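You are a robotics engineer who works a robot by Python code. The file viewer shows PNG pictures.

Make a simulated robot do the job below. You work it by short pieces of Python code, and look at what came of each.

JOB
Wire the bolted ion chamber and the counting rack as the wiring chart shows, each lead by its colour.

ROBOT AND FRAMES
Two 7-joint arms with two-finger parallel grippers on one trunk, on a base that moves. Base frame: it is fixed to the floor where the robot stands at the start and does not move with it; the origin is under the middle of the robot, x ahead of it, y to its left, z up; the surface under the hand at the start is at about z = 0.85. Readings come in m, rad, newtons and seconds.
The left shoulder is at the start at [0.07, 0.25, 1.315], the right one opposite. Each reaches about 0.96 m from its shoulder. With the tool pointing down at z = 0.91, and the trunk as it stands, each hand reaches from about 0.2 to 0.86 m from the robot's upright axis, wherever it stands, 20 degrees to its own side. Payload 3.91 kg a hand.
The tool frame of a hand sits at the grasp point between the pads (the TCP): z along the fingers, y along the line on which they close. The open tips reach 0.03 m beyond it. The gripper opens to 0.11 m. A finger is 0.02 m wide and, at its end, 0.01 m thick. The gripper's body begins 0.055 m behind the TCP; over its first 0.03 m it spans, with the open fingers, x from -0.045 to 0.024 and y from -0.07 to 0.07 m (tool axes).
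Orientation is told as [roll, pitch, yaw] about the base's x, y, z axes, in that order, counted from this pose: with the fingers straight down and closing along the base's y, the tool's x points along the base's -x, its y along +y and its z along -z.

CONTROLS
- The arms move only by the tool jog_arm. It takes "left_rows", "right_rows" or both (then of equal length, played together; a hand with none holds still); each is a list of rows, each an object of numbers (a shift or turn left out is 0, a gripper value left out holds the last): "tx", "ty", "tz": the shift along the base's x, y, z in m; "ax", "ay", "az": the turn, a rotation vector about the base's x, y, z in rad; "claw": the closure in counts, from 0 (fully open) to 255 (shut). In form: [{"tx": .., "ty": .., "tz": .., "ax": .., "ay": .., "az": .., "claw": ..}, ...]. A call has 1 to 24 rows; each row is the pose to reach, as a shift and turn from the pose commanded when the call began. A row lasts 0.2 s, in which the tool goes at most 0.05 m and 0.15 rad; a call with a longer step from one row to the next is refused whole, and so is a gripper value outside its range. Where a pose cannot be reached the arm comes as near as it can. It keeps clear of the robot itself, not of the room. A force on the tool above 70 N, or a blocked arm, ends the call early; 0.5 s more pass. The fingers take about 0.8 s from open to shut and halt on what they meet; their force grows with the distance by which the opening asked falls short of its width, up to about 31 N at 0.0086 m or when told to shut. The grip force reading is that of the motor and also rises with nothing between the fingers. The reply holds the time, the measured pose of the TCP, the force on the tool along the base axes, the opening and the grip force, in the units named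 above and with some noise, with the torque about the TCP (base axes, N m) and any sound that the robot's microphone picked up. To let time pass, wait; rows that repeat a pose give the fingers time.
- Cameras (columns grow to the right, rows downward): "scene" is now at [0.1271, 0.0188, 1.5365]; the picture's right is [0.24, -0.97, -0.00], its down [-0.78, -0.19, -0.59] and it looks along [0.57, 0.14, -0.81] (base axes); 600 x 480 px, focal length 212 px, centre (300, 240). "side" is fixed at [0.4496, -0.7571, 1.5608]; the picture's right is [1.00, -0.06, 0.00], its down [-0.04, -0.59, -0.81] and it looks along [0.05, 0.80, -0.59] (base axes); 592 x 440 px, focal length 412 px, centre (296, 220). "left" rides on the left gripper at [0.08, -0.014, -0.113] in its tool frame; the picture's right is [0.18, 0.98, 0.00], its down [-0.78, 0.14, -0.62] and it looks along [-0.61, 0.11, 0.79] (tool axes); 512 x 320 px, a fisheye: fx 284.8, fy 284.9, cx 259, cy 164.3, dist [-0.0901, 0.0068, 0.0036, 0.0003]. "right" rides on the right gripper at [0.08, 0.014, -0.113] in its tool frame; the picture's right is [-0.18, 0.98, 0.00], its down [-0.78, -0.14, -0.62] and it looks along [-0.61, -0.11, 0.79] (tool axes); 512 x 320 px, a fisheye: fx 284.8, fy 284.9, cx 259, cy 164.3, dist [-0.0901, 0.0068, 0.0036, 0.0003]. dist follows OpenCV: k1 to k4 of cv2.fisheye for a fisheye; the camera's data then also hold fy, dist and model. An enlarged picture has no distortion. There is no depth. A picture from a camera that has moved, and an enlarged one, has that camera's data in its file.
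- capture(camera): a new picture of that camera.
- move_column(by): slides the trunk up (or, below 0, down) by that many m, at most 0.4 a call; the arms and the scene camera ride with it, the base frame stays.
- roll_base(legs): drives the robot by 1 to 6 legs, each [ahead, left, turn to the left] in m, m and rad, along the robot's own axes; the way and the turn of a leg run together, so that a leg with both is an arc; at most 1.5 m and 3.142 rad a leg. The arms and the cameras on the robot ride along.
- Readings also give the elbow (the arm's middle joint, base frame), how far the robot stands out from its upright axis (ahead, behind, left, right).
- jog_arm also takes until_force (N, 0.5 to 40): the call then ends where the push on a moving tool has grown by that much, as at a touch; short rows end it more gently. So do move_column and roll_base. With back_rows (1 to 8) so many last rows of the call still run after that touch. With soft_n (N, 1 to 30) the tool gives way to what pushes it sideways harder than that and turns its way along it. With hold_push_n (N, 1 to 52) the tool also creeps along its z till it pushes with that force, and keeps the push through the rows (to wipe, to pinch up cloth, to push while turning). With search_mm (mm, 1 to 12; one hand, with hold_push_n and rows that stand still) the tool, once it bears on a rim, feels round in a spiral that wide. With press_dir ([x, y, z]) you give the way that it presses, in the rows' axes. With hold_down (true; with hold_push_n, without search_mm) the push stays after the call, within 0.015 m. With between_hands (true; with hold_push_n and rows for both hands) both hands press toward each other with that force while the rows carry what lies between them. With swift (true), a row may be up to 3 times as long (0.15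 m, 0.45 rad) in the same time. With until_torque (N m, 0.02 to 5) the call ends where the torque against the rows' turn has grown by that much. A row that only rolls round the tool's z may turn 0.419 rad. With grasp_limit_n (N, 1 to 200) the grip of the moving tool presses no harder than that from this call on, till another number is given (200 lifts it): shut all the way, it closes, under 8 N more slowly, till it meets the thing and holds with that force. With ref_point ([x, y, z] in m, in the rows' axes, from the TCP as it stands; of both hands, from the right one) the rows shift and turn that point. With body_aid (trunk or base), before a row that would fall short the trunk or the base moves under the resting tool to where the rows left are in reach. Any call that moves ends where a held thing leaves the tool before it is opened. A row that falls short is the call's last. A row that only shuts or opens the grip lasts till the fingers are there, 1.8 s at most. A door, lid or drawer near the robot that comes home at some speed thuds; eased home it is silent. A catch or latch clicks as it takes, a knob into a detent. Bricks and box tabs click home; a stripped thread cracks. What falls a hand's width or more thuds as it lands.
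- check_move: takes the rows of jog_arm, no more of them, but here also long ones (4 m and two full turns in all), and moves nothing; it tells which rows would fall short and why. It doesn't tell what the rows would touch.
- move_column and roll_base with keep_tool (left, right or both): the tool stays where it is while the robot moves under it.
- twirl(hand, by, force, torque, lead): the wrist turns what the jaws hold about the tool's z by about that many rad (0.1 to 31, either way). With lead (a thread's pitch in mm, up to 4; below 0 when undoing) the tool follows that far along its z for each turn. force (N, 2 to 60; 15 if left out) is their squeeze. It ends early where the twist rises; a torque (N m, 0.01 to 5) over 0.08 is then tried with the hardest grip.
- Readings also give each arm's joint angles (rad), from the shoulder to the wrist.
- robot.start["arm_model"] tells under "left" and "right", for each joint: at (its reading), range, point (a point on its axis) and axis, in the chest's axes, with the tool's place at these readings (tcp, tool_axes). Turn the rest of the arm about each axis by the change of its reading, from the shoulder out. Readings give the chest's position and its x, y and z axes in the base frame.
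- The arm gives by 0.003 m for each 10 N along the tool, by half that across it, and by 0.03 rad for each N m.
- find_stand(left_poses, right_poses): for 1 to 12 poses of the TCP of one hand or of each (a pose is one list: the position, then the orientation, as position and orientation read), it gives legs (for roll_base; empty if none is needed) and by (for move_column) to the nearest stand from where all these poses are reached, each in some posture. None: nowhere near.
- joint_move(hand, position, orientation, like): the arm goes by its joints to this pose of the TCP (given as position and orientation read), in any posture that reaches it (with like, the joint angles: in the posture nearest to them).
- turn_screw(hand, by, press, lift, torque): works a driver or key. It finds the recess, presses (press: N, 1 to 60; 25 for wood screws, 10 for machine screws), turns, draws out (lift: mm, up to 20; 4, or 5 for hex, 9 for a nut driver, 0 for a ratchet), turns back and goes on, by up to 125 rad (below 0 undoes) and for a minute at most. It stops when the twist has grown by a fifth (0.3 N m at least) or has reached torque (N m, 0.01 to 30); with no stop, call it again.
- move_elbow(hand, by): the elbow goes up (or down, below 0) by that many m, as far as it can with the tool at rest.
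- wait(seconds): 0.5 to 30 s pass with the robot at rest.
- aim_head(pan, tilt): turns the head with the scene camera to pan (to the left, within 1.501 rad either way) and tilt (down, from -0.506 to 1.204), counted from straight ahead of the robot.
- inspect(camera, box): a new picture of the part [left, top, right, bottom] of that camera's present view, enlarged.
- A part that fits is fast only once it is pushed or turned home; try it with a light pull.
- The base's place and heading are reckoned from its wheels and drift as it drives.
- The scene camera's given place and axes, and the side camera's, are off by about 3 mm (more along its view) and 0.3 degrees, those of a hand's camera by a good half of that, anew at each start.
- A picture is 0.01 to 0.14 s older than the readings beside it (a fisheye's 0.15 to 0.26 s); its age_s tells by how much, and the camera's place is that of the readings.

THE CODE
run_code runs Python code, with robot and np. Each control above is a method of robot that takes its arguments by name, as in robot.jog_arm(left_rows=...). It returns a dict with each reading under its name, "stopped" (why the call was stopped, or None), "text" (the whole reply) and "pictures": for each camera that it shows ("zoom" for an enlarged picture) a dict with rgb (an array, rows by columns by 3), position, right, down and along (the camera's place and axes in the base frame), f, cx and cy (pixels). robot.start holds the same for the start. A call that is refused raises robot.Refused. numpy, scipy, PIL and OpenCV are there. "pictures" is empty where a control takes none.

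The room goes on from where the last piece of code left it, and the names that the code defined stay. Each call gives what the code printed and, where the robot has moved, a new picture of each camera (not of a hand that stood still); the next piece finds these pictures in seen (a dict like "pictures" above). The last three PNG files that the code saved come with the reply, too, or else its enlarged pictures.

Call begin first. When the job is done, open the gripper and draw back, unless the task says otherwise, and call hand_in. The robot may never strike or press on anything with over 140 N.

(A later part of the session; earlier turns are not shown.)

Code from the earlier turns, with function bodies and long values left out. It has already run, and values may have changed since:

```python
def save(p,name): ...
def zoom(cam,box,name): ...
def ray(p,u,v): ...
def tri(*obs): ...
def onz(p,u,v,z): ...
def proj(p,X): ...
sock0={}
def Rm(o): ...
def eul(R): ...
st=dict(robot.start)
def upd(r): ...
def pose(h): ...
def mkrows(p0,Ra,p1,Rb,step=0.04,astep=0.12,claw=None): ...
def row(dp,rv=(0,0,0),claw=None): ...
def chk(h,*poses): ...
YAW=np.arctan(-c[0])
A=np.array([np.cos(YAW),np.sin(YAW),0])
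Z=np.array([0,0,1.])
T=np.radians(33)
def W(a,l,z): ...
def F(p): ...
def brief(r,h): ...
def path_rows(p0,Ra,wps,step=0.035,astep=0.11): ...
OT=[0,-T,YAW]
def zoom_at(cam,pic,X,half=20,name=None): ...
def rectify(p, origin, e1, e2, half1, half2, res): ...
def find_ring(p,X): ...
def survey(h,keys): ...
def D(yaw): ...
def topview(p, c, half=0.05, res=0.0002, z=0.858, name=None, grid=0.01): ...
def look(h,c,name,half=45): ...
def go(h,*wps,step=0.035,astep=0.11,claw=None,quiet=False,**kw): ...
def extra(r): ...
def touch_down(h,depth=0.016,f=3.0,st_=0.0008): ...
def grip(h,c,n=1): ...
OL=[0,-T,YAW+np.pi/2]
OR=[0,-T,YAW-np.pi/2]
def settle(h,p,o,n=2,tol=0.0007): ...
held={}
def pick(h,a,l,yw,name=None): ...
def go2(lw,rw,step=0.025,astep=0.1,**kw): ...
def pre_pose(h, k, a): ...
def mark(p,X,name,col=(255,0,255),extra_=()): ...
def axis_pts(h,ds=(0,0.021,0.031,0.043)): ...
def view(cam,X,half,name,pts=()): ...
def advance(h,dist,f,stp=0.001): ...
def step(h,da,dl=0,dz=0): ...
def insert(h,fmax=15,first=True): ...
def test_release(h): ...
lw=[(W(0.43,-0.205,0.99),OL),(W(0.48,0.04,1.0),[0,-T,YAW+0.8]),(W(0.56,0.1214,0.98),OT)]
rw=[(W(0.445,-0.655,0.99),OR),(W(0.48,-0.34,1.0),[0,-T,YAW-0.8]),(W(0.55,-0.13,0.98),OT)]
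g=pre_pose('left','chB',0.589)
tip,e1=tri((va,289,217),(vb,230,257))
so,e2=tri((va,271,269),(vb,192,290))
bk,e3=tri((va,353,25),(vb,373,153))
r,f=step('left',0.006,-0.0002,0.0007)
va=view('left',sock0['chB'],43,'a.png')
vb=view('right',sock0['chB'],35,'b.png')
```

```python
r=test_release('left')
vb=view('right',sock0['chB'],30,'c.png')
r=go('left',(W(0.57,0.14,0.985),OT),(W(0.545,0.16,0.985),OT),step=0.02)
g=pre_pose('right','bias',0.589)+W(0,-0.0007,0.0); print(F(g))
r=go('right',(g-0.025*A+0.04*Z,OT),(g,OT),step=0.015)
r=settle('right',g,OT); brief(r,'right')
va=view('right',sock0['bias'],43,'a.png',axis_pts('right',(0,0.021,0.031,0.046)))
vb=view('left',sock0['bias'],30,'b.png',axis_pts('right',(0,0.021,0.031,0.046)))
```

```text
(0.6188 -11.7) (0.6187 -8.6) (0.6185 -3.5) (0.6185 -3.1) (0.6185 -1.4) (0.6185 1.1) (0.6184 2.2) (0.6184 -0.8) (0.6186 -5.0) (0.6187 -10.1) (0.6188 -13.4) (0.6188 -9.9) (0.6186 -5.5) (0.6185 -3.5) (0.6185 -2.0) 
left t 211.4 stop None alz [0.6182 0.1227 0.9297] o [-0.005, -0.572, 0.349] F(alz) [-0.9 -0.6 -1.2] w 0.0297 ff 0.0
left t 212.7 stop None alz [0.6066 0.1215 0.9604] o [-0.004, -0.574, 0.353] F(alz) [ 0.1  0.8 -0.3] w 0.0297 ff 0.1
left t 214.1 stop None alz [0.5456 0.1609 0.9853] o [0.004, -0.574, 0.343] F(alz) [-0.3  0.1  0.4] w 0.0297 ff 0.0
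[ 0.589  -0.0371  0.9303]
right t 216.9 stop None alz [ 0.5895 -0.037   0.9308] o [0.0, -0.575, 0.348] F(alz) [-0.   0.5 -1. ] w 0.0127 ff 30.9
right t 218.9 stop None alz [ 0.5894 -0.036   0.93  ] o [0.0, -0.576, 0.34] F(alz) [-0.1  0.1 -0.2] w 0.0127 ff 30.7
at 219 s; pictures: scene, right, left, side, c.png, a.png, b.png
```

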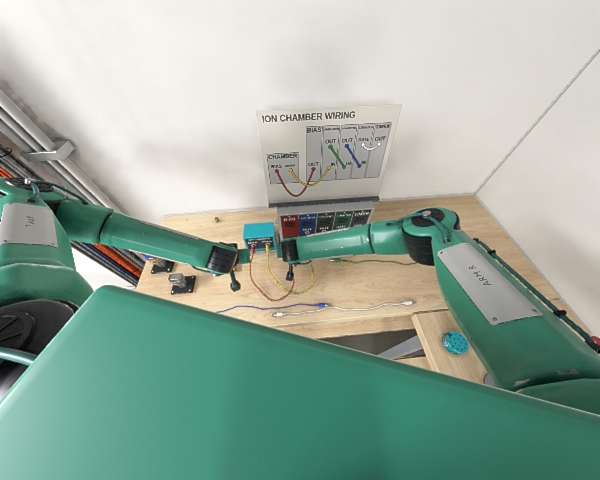

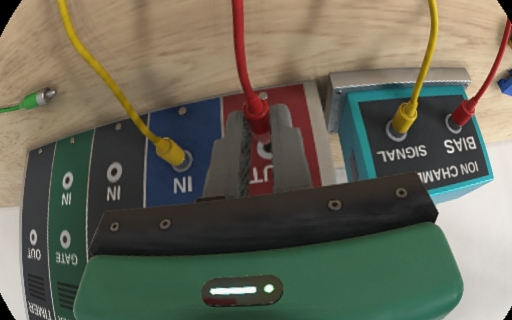

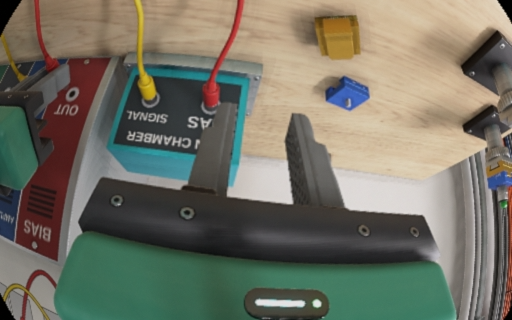

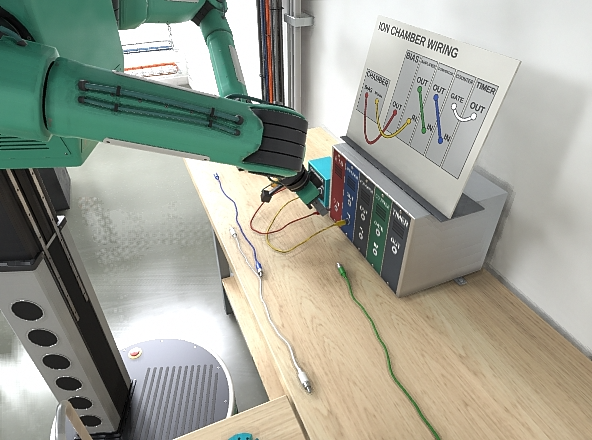

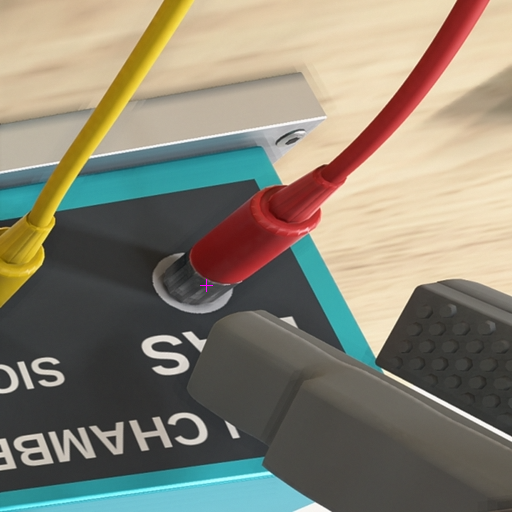

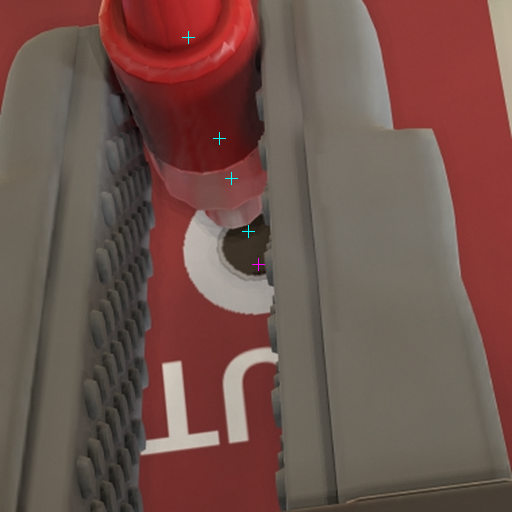

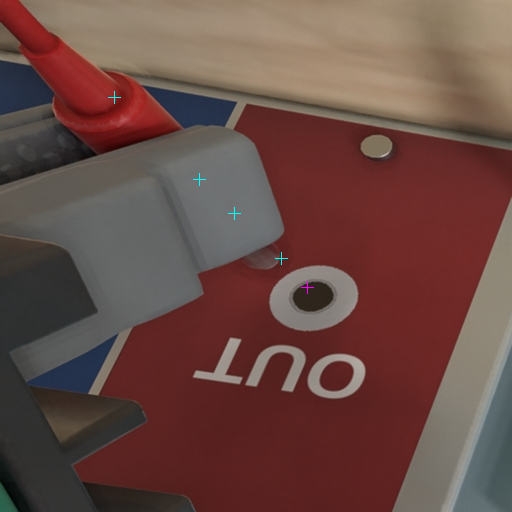

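```python
tip,e1=tri((va,236,200),(vb,268,257)); so,e2=tri((va,255,245),(vb,313,297))
d=F(so-tip); print(F(tip),F(so),d,e1,e2)
r,f=step('right',0.004,float(np.clip(d[1],-.0015,.0015)),float(np.clip(d[2],-.0015,.0015)))
ok=insert('right')
va=view('right',sock0['bias'],43,'a.png')
vb=view('left',sock0['bias'],30,'b.png')
```

```text
[ 0.6331 -0.0376  0.9045] [ 0.6481 -0.0372  0.9041] [ 0.015   0.0004 -0.0003] [0.0020470304766611784, 0.0020470304766615015] [0.002063283342021445, 0.0020632833420214237]
right alz [ 0.5926 -0.0374  0.9292] F [0.4 0.3 0.9] tq [-0.03, 0.0, -0.02] w 0.0127 []
right t 223.2 stop None alz [ 0.6067 -0.037   0.929 ] o [-0.001, -0.573, 0.34] F(alz) [-1.7  0.8  0.8] w 0.0127 ff 31.0
["right joints allow a turn about the tool's z of: [5.061, -1.745]"]
right alz [ 0.6082 -0.0363  0.9282] F [-5.4 -0.8 -0.3] tq [-0.08, 0.14, -0.06] w 0.0127 []
right alz [ 0.6099 -0.0366  0.9282] F [-3.2 -0.3 -1.9] tq [-0.08, 0.14, -0.04] w 0.0127 []
right alz [ 0.6105 -0.0366  0.9282] F [-4.8 -1.8 -1.2] tq [-0.05, 0.14, -0.07] w 0.0127 []
right alz [ 0.6117 -0.0369  0.9291] F [-6.4 -0.9  0.3] tq [-0.08, 0.1, -0.05] w 0.0127 []
right alz [ 0.6132 -0.0353  0.9287] F [-8.7 -1.7  0. ] tq [-0.1, 0.19, -0.01] w 0.0127 []
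right alz [ 0.6129 -0.0362  0.928 ] F [-11.9  -1.    1.5] tq [-0.1, 0.2, -0.08] w 0.0127 []
right alz [ 0.6161 -0.0354  0.9292] F [-7.5 -2.1  0.9] tq [-0.08, 0.12, -0.08] w 0.0127 []
right alz [ 0.616  -0.0354  0.9289] F [-9.  -2.5  0.3] tq [-0.1, 0.14, -0.02] w 0.0127 ['heard: snap']
right alz [ 0.6188 -0.0356  0.9295] F [-10.6  -1.6   1.2] tq [-0.1, 0.2, -0.03] w 0.0127 []
right alz [ 0.6189 -0.0357  0.9295] F [-13.1  -1.5   1.6] tq [-0.1, 0.2, 0.0] w 0.0127 []
right alz [ 0.619  -0.0357  0.9297] F [-17.5  -1.    2. ] tq [-0.12, 0.25, 0.01] w 0.0127 []
snap True
at 233 s; pictures: scene, right, side, a.png, b.png
```

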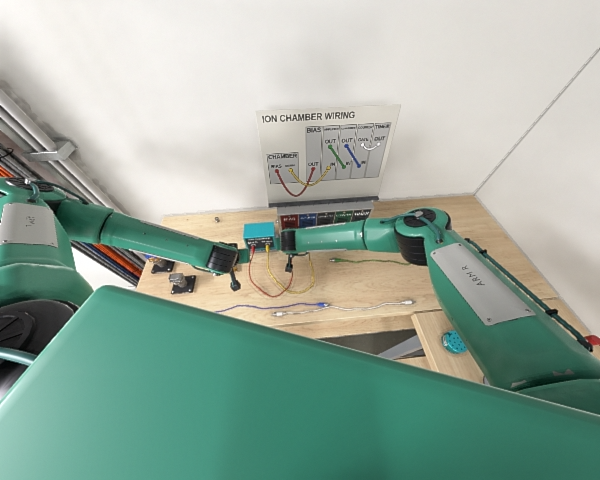

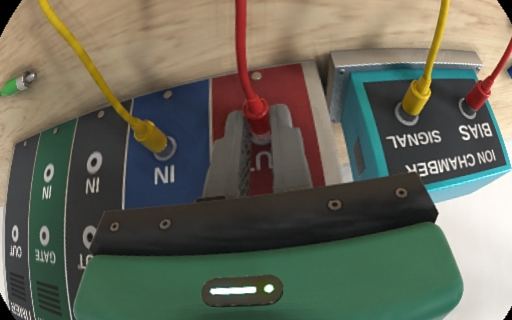

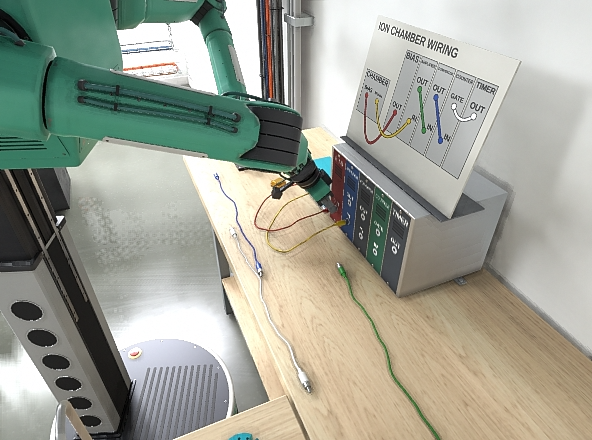

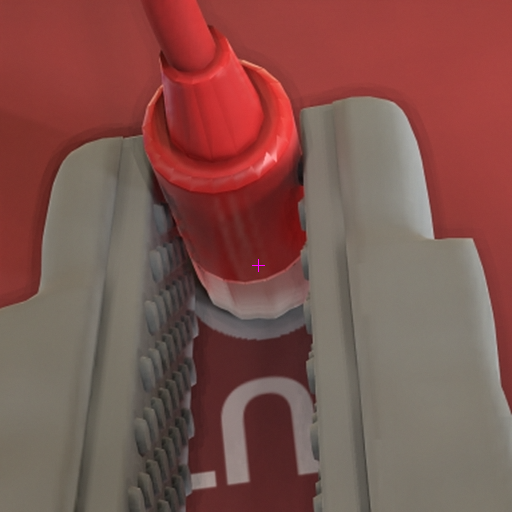

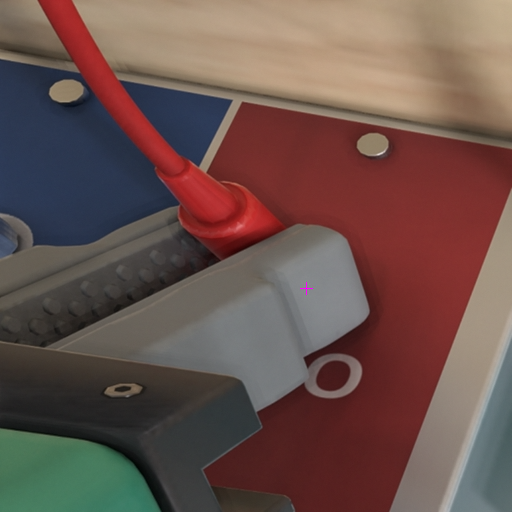

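```python
r=test_release('right')
vb=view('left',sock0['bias'],25,'a.png')
r=go('right',(W(0.55,-0.10,1.02),OT),(W(0.50,-0.50,1.02),[0,-T,YAW-0.9]),(W(0.515,-0.695,0.94),OR))
robot.wait(seconds=0.5); print(F(r['right_elbow']),r['right_joint angles'])
pr=look('right',(0.516,-0.71),'b.png')
s1=zoom('side',[290,170,380,290],'c.png')
```

```text
(0.6189 -12.7) (0.6188 -7.8) (0.6187 -3.2) (0.6187 -3.9) (0.6186 -1.1) (0.6186 1.7) (0.6185 5.1) (0.6186 -0.9) (0.6187 -4.9) (0.6188 -9.9) (0.6190 -12.2) (0.6189 -9.9) (0.6187 -3.1) 
right t 245.8 stop None alz [ 0.6179 -0.0382  0.9302] o [-0.002, -0.578, 0.342] F(alz) [ 0.4 -0.1 -0.3] w 0.0301 ff 0.1
right t 247.1 stop None alz [ 0.606  -0.0369  0.9595] o [-0.002, -0.578, 0.342] F(alz) [ 0.1  0.3 -0.1] w 0.0301 ff 0.0
right t 251.9 stop None alz [ 0.5162 -0.6942  0.9371] o [0.0, -0.57, -1.219] F(alz) [0.5 0.3 0.6] w 0.0301 ff 0.1
[ 0.2116 -0.5686  1.3145] [1.272, 0.611, -1.997, 0.951, -2.094, 1.049, -1.199]
at 252 s; pictures: scene, right, side, a.png, b.png, c.png
```

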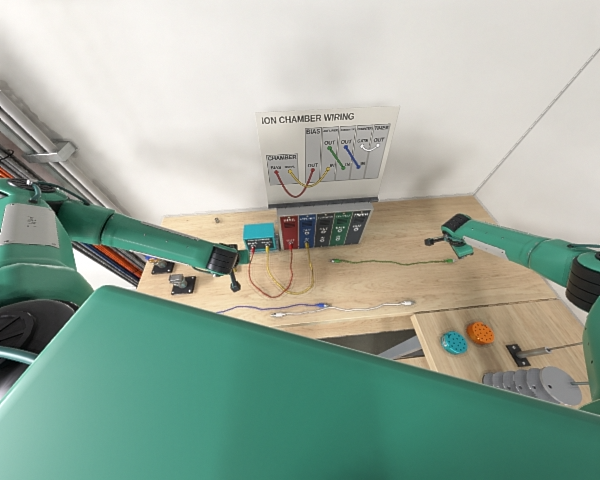

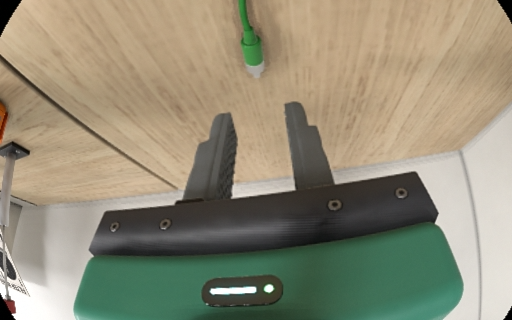

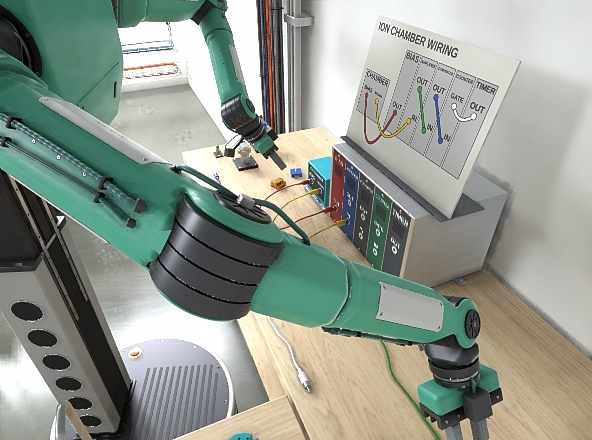

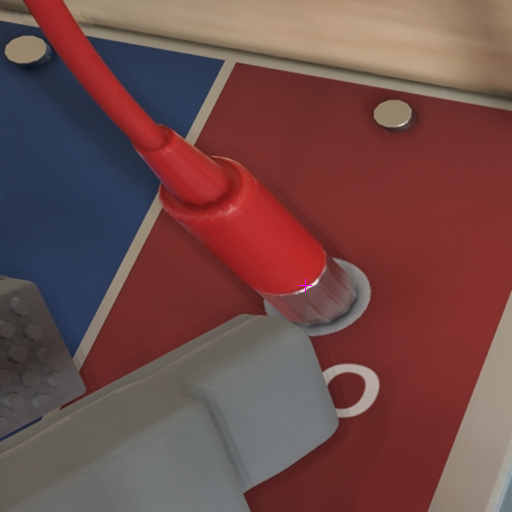

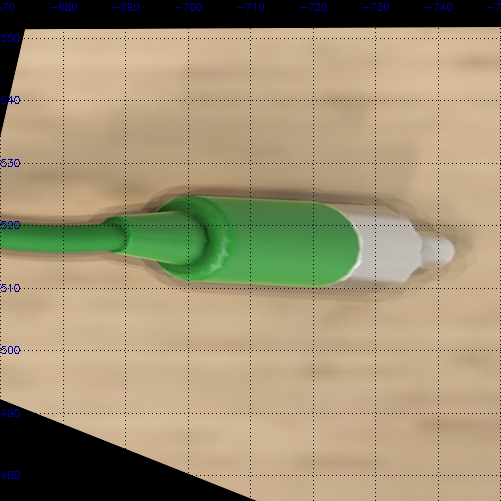

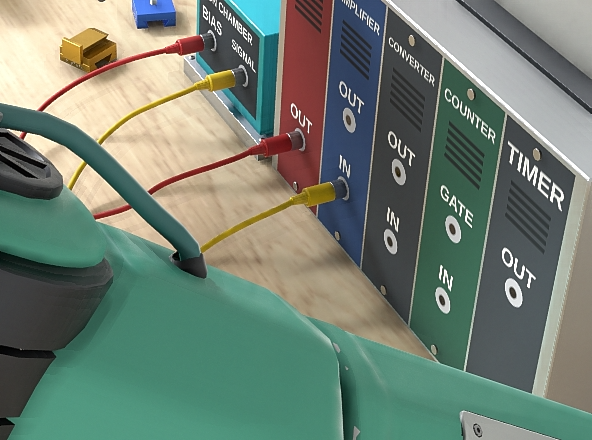

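```python
s1=robot.inspect(camera='scene',box=[300,240,380,290])['pictures']['zoom']; topview(s1,(0.54,-0.21),half=0.05,name='c.png')
pr=pick('right',0.5175,-0.6995,YAW-np.radians(92.5),'b.png')
c=(0.535,-0.225)
wps=[(W(0.50,0.10,1.03),OT),(W(0.49,-0.10,1.03),[0,-T,YAW+0.9]),(W(0.50,c[1],1.0),OL)]
print(chk('left',*wps))
r=go('left',*wps); print(r['left_joint angles'],F(r['left_elbow']))
robot.wait(seconds=0.5)
pl=look('left',(0.54,-0.21),'a.png',half=35)
```

```text
right t 255.2 stop None alz [ 0.5178 -0.6999  0.8887] o [0.005, -0.58, -1.272] F(alz) [0.2 0.3 0.3] w 0.0301 ff 0.0
right t 258.9 stop stopped in row 16 (right hand): the force on the tool changed by as much as was asked; the commanded pose now lies on the row's line, as far along as the tool got alz [ 0.5163 -0.7005  0.8797] o [0.003, -0.582, -1.271] F(alz) [ 0.5 -1.9  1.3] w 0.0298 ff 0.1
right t 259.8 stop None alz [ 0.5163 -0.7003  0.8797] o [0.003, -0.582, -1.271] F(alz) [-0.5 -0.2  0.2] w 0.0125 ff 31.0
held {'p': array([ 0.0126, -0.0001,  0.0191]), 'd': array([-0.8354, -0.0016,  0.5497]), 'z': np.float64(0.8797)}
every row is in reach
left t 265.3 stop None alz [ 0.5007 -0.2284  0.9989] o [0.003, -0.578, 1.912] F(alz) [1.3 0.8 0.1] w 0.0297 ff 0.1
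[1.248, -0.133, -1.845, 1.016, -1.737, 1.789, -0.003] [0.4738 0.0183 1.294 ]
at 266 s; pictures: scene, right, left, side, c.png, b.png, a.png
```

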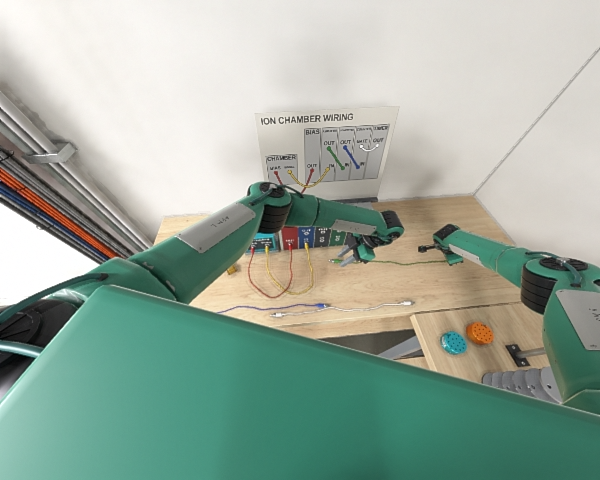

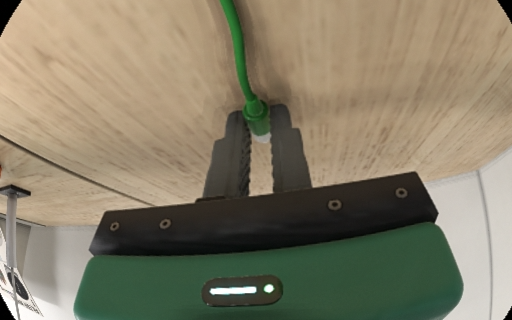

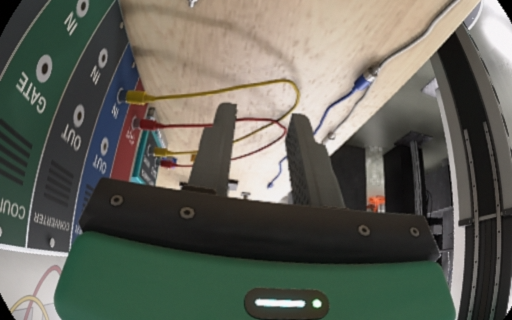

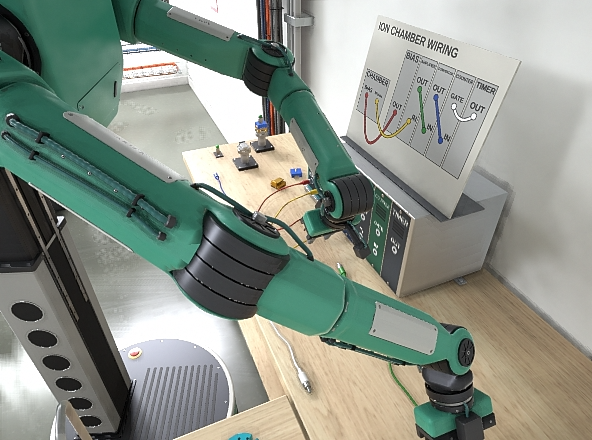

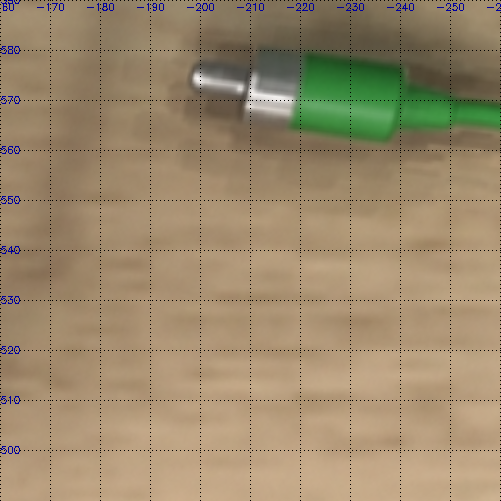

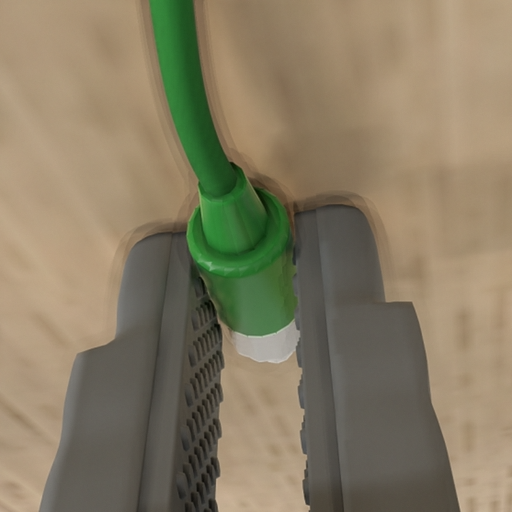

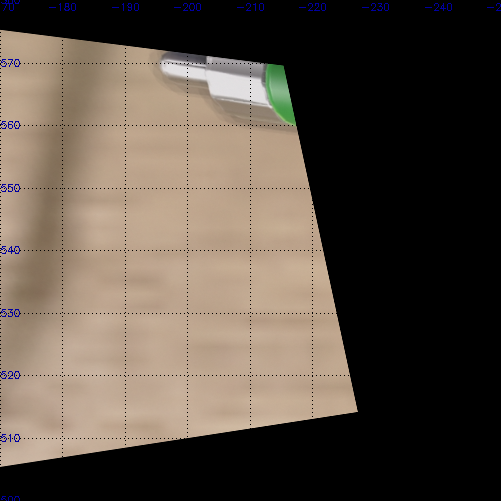

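```python
o=[0,-T,YAW+np.radians(80)]
r=go('left',(W(0.53,-0.24,0.94),o),step=0.02)
r=go('left',(W(0.563,-0.24,0.94),o),step=0.004,until_force=4); print(F(r['left_elbow']))
robot.wait(seconds=0.5)
pl=look('left',(0.565,-0.225),'a.png')
s1=zoom('side',[300,170,420,290],'c.png')
```

```text
left t 267.2 stop None alz [ 0.5293 -0.2406  0.9391] o [-0.003, -0.577, 1.75] F(alz) [ 1.   0.4 -0.3] w 0.0297 ff 0.0
left t 270.0 stop None alz [ 0.5631 -0.237   0.9421] o [0.0, -0.577, 1.74] F(alz) [ 0.2 -0.3 -0.3] w 0.0297 ff 0.0
[ 0.438  -0.0216  1.2701]
at 271 s; pictures: scene, left, side, a.png, c.png
```

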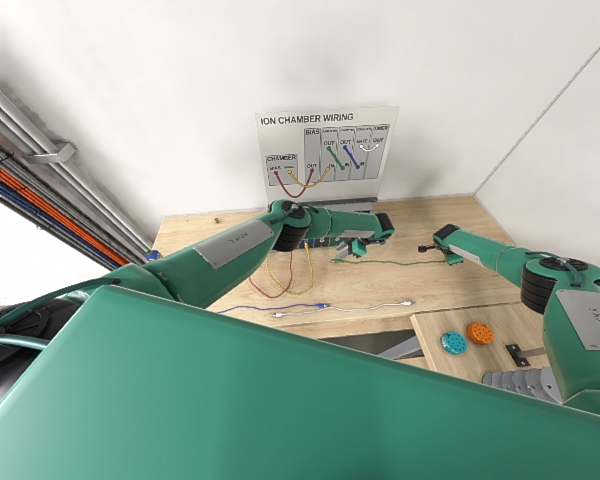

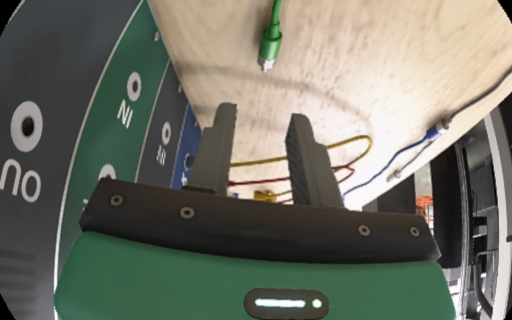

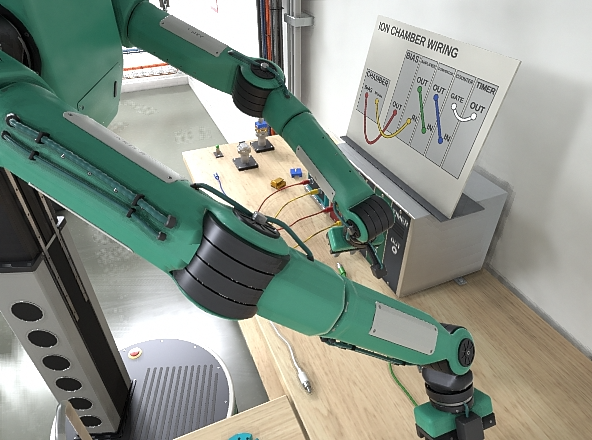

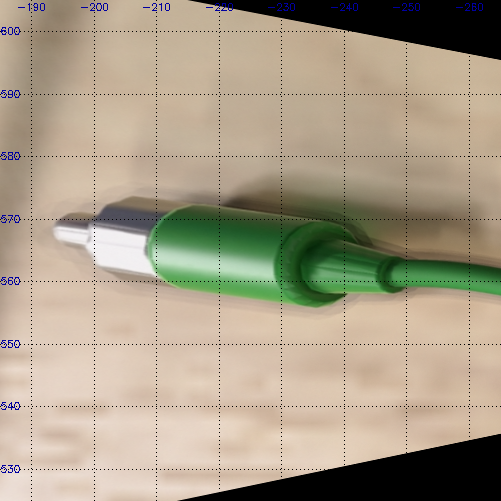

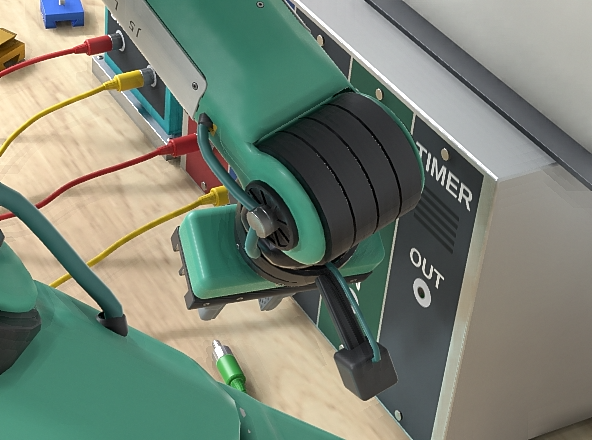

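```python
pl=pick('left',0.5635,-0.2375,YAW+np.radians(82),'c.png')
o=[0,-T,YAW+np.radians(82)]
lw=[(W(0.545,-0.242,0.93),o),(W(0.50,-0.245,1.0),OL),(W(0.50,-0.02,1.02),[0,-T,YAW+0.8]),(W(0.54,0.07,1.01),OT)]
rw=[(W(0.51,-0.697,0.93),OR),(W(0.50,-0.69,1.0),OR),(W(0.50,-0.39,1.01),[0,-T,YAW-0.8]),(W(0.56,-0.19,0.99),OT)]
r=go2(lw,rw)
g=pre_pose('right','conI',0.592)+W(0,0,0.0004); print(F(g))
r=go2([(W(0.53,0.025,0.995),OT)],[(g,OT)],step=0.015)
r=settle('right',g,OT); brief(r,'right')
va=view('right',sock0['conI'],43,'a.png',axis_pts('right'))
vb=view('left',sock0['conI'],30,'b.png',axis_pts('right'))
```

```text
SHORT ["left hand out of reach, approached as far as the arm can: row 3 (row 3: the arm would meet the robot's body; short by 0.003 m and 0.0 rad)", "left joints allow a turn about the tool's z of: [2.443, -3.491]"]
left t 273.2 stop None alz [ 0.5629 -0.2375  0.903 ] o [0.003, -0.572, 1.773] F(alz) [ 0.6 -0.5 -0.3] w 0.0297 ff 0.0
left t 275.1 stop None alz [ 0.5632 -0.2385  0.9026] o [0.003, -0.571, 1.773] F(alz) [0.6 1.1 0.1] w 0.0297 ff 0.0
left t 276.1 stop None alz [ 0.5633 -0.239   0.9022] o [0.006, -0.572, 1.783] F(alz) [-0.   0.2  0.2] w 0.0 ff 23.9
held {'p': array([ 0.0246, -0.0002,  0.0383]), 'd': array([-0.8408, -0.0032,  0.5413]), 'z': np.float64(0.9023)}
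left t 284.2 stop None alz [0.5404 0.0705 1.0093] o [-0.004, -0.578, 0.344] F(alz) [-0.2 -0.8  0.9] w 0.0 ff 24.0
right t 284.2 stop None alz [ 0.5628 -0.1884  0.9897] o [-0.005, -0.578, 0.352] F(alz) [-0.1 -0.3 -0.8] w 0.0125 ff 30.6
[ 0.592  -0.1723  0.9291]
left t 286.3 stop None alz [0.5302 0.0257 0.9933] o [-0.004, -0.578, 0.346] F(alz) [-0.8 -0.5 -0.3] w 0.0 ff 23.8
right t 286.3 stop None alz [ 0.5902 -0.1731  0.9283] o [0.003, -0.572, 0.347] F(alz) [ 0.1 -0.1  0.5] w 0.0125 ff 30.8
right t 288.4 stop None alz [ 0.5912 -0.1709  0.9298] o [0.001, -0.582, 0.339] F(alz) [0.7 0.6 0.6] w 0.0125 ff 31.6
at 288 s; pictures: scene, right, left, side, c.png, a.png, b.png
```

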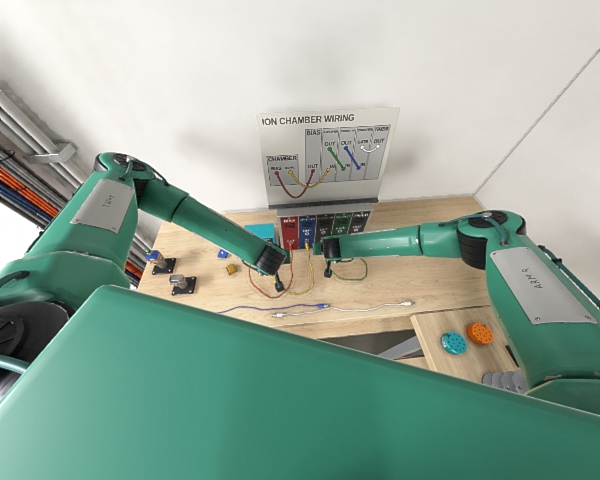

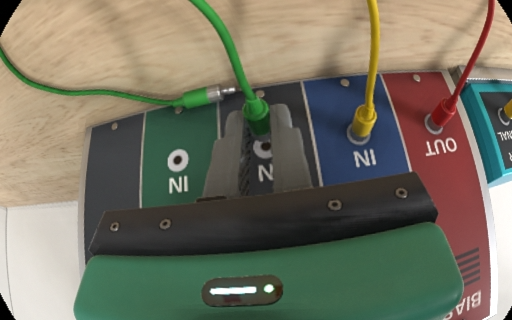

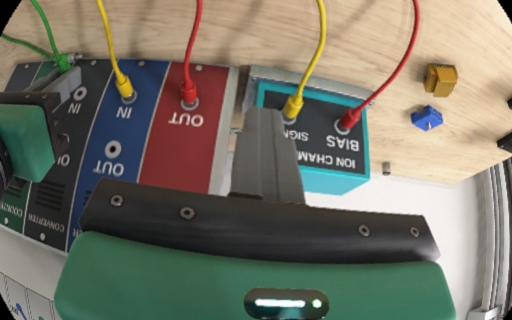

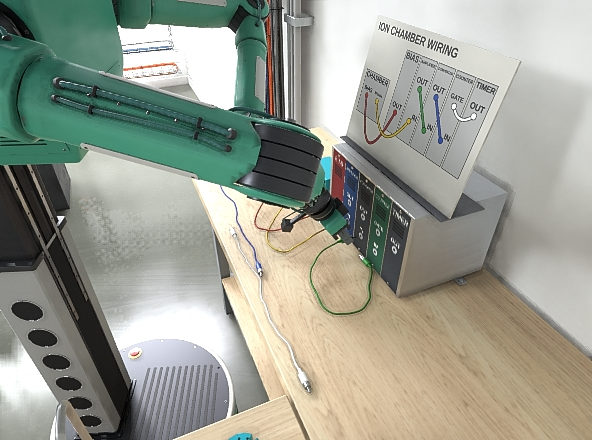

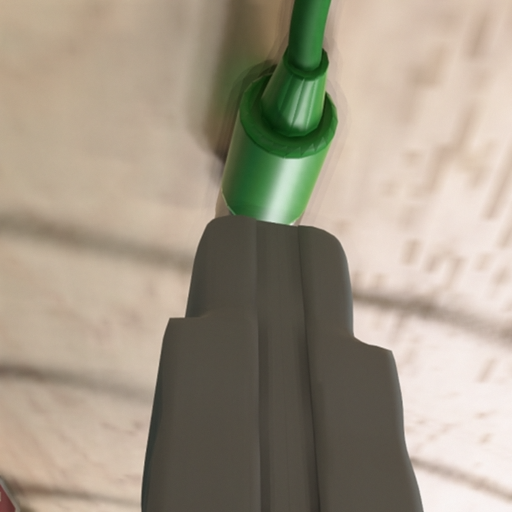

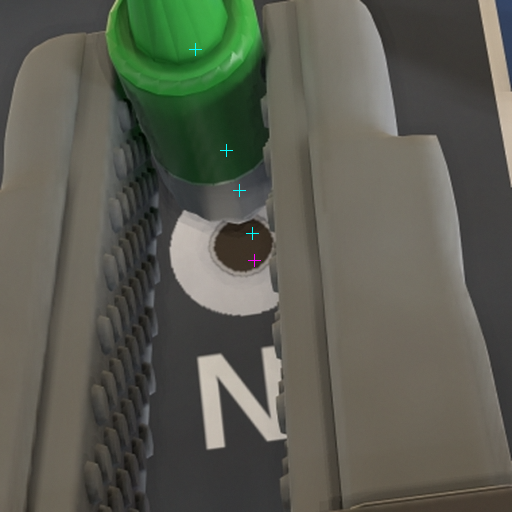

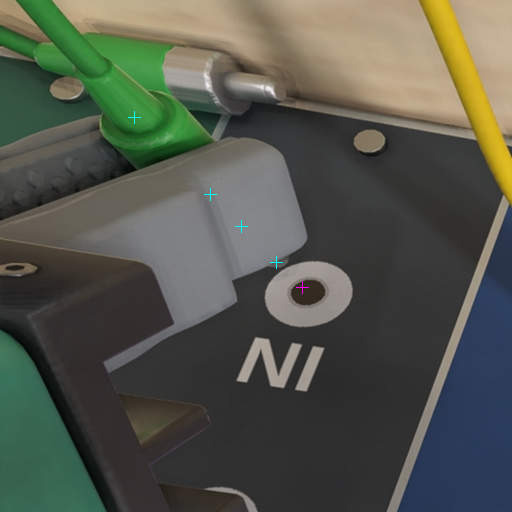

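```python
def pick(h,a,l,yw,name=None):
    o=[0,-T,yw]; g=W(a,l,0.889)
    go(h,(g+0.025*Z,o),(g,o),step=0.015,quiet=True)
    r=settle(h,g,o,1,0.0012); brief(r,h)
    assert np.linalg.norm(pose(h)[0]-g)<0.005,'not at the grasp pose'
    r=upd(robot.jog_arm(**{h+'_rows':[row((0,0,-0.0007*(i+1))) for i in range(18)]},until_force=3.0)); brief(r,h)
    assert 0.8775<pose(h)[0][2]<0.8828,'no touch at table height'
    r=grip(h,255,3)
    r=upd(robot.wait(seconds=0.5))
    p0,R=pose(h)
    held[h]=dict(p=R.T@np.array([0,0,-0.0235]),d=R.T@D(st[h+'_orientation'][2]),z=p0[2])
    p=robot.inspect(camera=h,box=[200,60,320,180])['pictures']['zoom']
    if name: save(p,name)
    assert 0.011<r[h+'_width']<0.015,'bad grip width'
    return p
r=go('left',(W(0.52,0.14,1.02),OT),claw=185)
for a,l in [(0.48,-0.2),(0.48,-0.24),(0.5,-0.22),(0.45,-0.24)]:
    print(a,l,chk('left',(W(a,l,0.95),OL),(W(a,l,0.88),OL)))
wps=[(W(0.54,-0.19,0.98),OT),(W(0.48,-0.40,1.05),OR),(W(0.47,-0.32,1.22),OR),(W(0.47,-0.29,1.30),OR)]
print(chk('right',*wps))
```

```text
left t 289.7 stop None alz [0.5188 0.1407 1.0223] o [0.004, -0.567, 0.347] F(alz) [ 0.   0.1 -0.5] w 0.03 ff 0.1
0.48 -0.2 left hand would fall short: row 1, 2 (row 1: the arm would meet the other arm; short by 0.169 m and 0.75 rad; the last pose is in reach with the trunk moved by -0.35 m; with body_aid the robot looks for a place from which the rows are in reach)
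0.48 -0.24 left hand would fall short: row 1, 2 (row 1: the arm would meet the other arm; short by 0.205 m and 0.82 rad; the last pose is in reach with the trunk moved by -0.35 m; with body_aid the robot looks for a place from which the rows are in reach)
0.5 -0.22 left hand would fall short: row 1, 2 (row 1: the arm would meet the other arm; short by 0.188 m and 0.803 rad; the last pose is in reach with the trunk moved by -0.35 m; with body_aid the robot looks for a place from which the rows are in reach)
0.45 -0.24 left hand would fall short: row 1, 2 (row 1: the arm would meet the other arm; short by 0.2 m and 0.803 rad; the last pose is in reach with the trunk moved by -0.35 m; with body_aid the robot looks for a place from which the rows are in reach)
every row is in reach
at 290 s; pictures: scene, left, side
```

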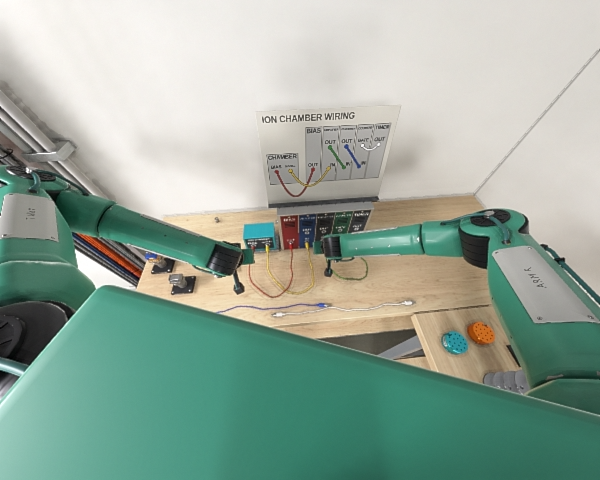

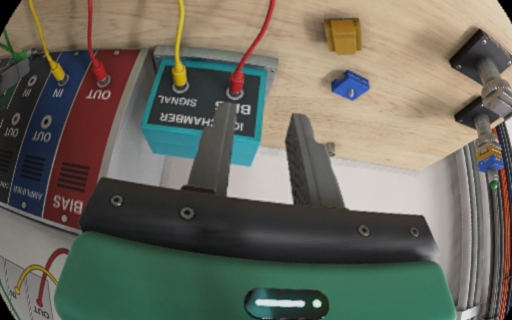

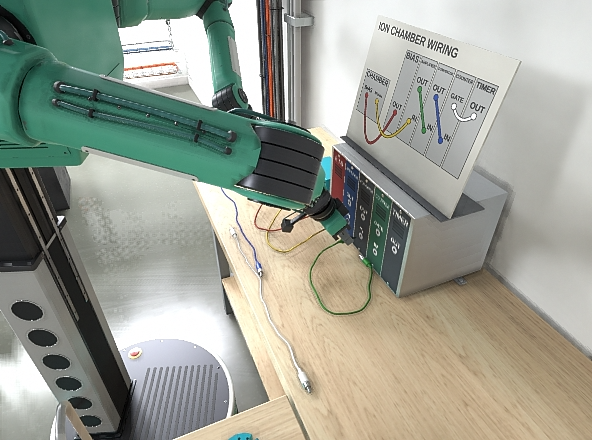

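```python
r=go('right',(W(0.55,-0.19,0.98),OT),(W(0.49,-0.45,1.03),[0,-T,YAW-0.8]),(W(0.47,-0.52,1.08),OR),step=0.02)
s0=zoom('scene',[270,200,450,330],'a.png')
r=go('right',(W(0.46,-0.34,1.24),OR),(W(0.46,-0.28,1.31),OR),step=0.015)
robot.wait(seconds=1.5); print(r['right_joint angles'],F(r['right_elbow']))
s1=zoom('scene',[250,150,470,330],'b.png')
```

```text
right t 296.5 stop None alz [ 0.4705 -0.5209  1.0776] o [-0.011, -0.572, -1.219] F(alz) [-0.7  0.1  0.2] w 0.0125 ff 31.2
right t 302.7 stop None alz [ 0.4605 -0.2786  1.3108] o [0.008, -0.576, -1.227] F(alz) [ 0.3 -0.4  0. ] w 0.0125 ff 31.0
[2.037, 0.314, -1.96, 1.897, -1.475, 1.738, -0.459] [ 0.2716 -0.4741  1.5874]
at 305 s; pictures: scene, right, side, a.png, b.png
```

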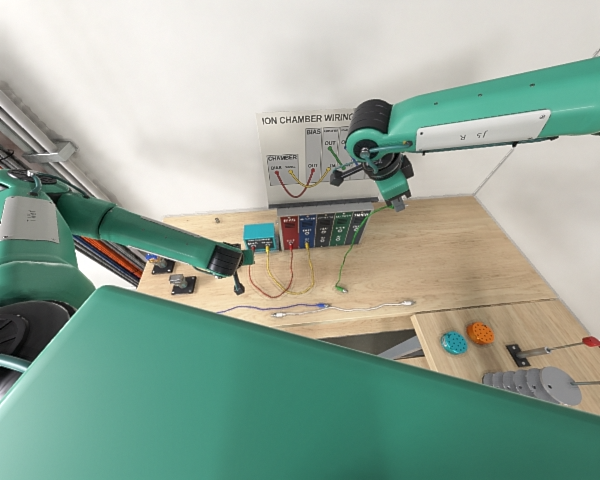

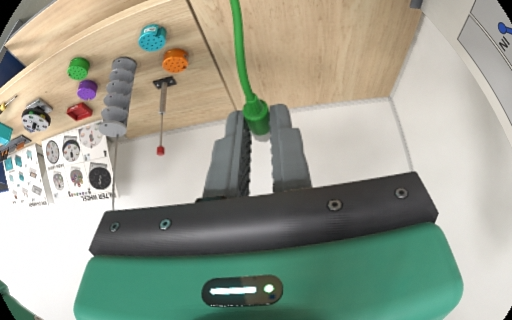

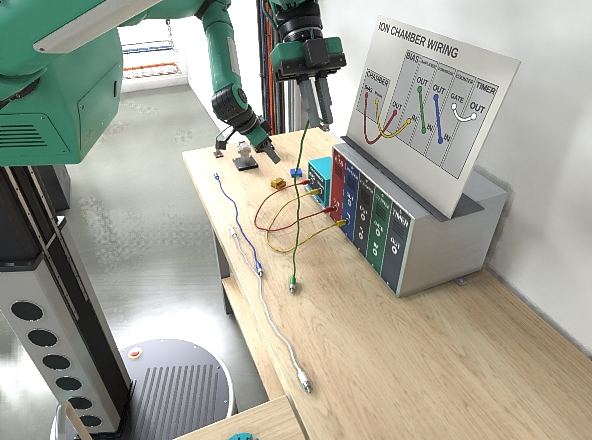

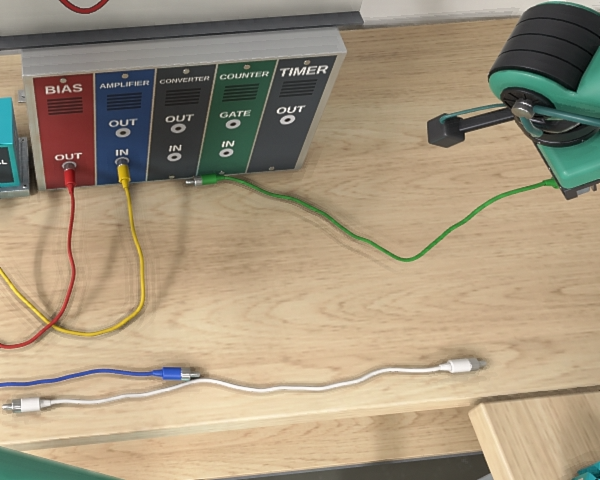

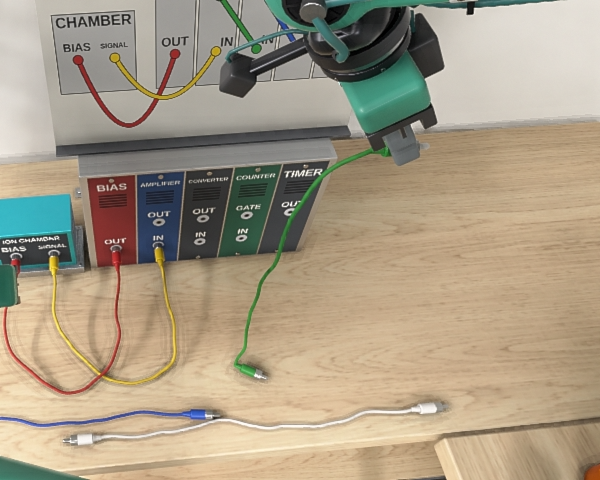

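```python
wps=[(W(0.48,-0.27,1.385),OR)]
print(chk('right',*wps))
r=go('right',*wps,step=0.008)
robot.wait(seconds=3)
s1=zoom('side',[240,200,360,320],'a.png'); s2=zoom('scene',[290,240,390,320],'b.png')
```

```text
every row is in reach
right t 308.3 stop None alz [ 0.4786 -0.2712  1.3852] o [0.002, -0.578, -1.222] F(alz) [-0.  -0.3  0. ] w 0.0125 ff 31.6
at 311 s; pictures: scene, right, side, a.png, b.png
```

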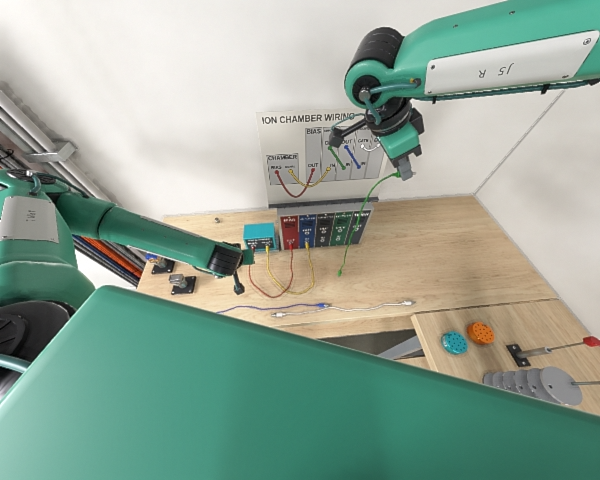

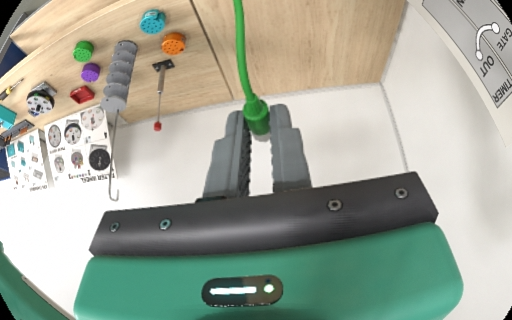

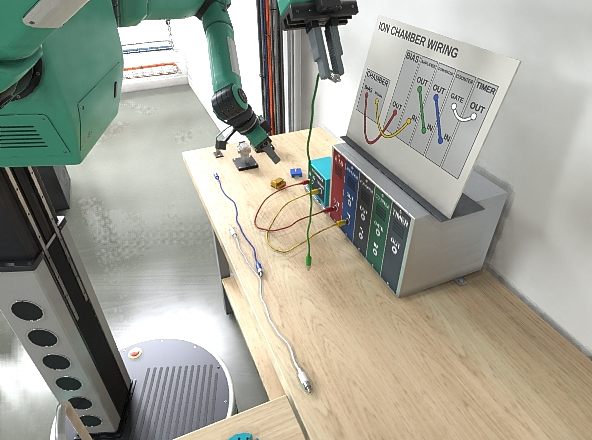

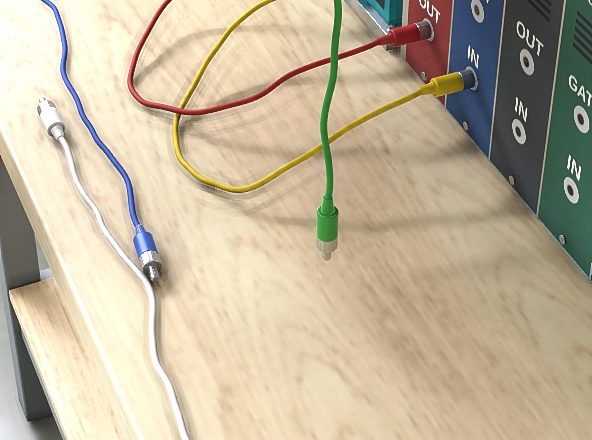

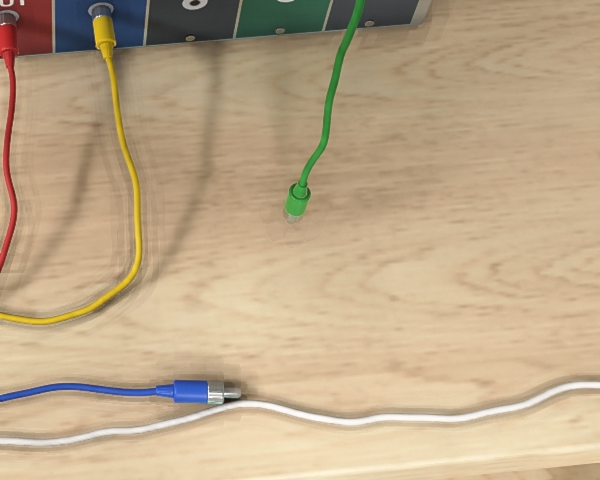

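```python
X,e=tri((s1,327,260),(s2,292,224)); t=F(X); print(t,e)
p0=F(pose('right')[0]); off=p0-t; print(off)
# tip to touch at a=0.47, l=-0.165
st1=np.array([0.47,-0.165,0.875])+off
zt=0.85+off[2]
wps=[(W(*st1),OR),(W(st1[0],st1[1]-0.005,zt+0.003),OR),(W(st1[0],st1[1]-0.10,zt-0.02),OR),(W(0.47,st1[1]-0.22,zt-0.10),OR),(W(0.47,st1[1]-0.33,zt-0.25),OR),(W(0.47,-0.655,0.96),OR)]
for w in wps: print(F(w[0]))
print(chk('right',*wps))
r=go('right',wps[0],step=0.006); robot.wait(seconds=2)
r=go('right',*wps[1:],step=0.012)
s2=zoom('scene',[280,230,460,330],'b.png')
```

```text
[ 0.4809 -0.2149  0.8809] [0.001646413258515539, 0.0016464132585155325]
[-0.0023 -0.0563  0.5043]
[ 0.4677 -0.2213  1.3793]
[ 0.4677 -0.2263  1.3573]
[ 0.4677 -0.3213  1.3343]
[ 0.47   -0.4413  1.2543]
[ 0.47   -0.5513  1.1043]
[ 0.47  -0.655  0.96 ]
every row is in reach
right t 313.7 stop None alz [ 0.4682 -0.2192  1.38  ] o [0.002, -0.578, -1.222] F(alz) [ 0.6 -0.9  0. ] w 0.0125 ff 30.6
right t 329.0 stop None alz [ 0.4701 -0.6581  0.9593] o [-0.005, -0.572, -1.229] F(alz) [ 0.4 -0.   0. ] w 0.0125 ff 30.5
at 329 s; pictures: scene, right, side, b.png
```

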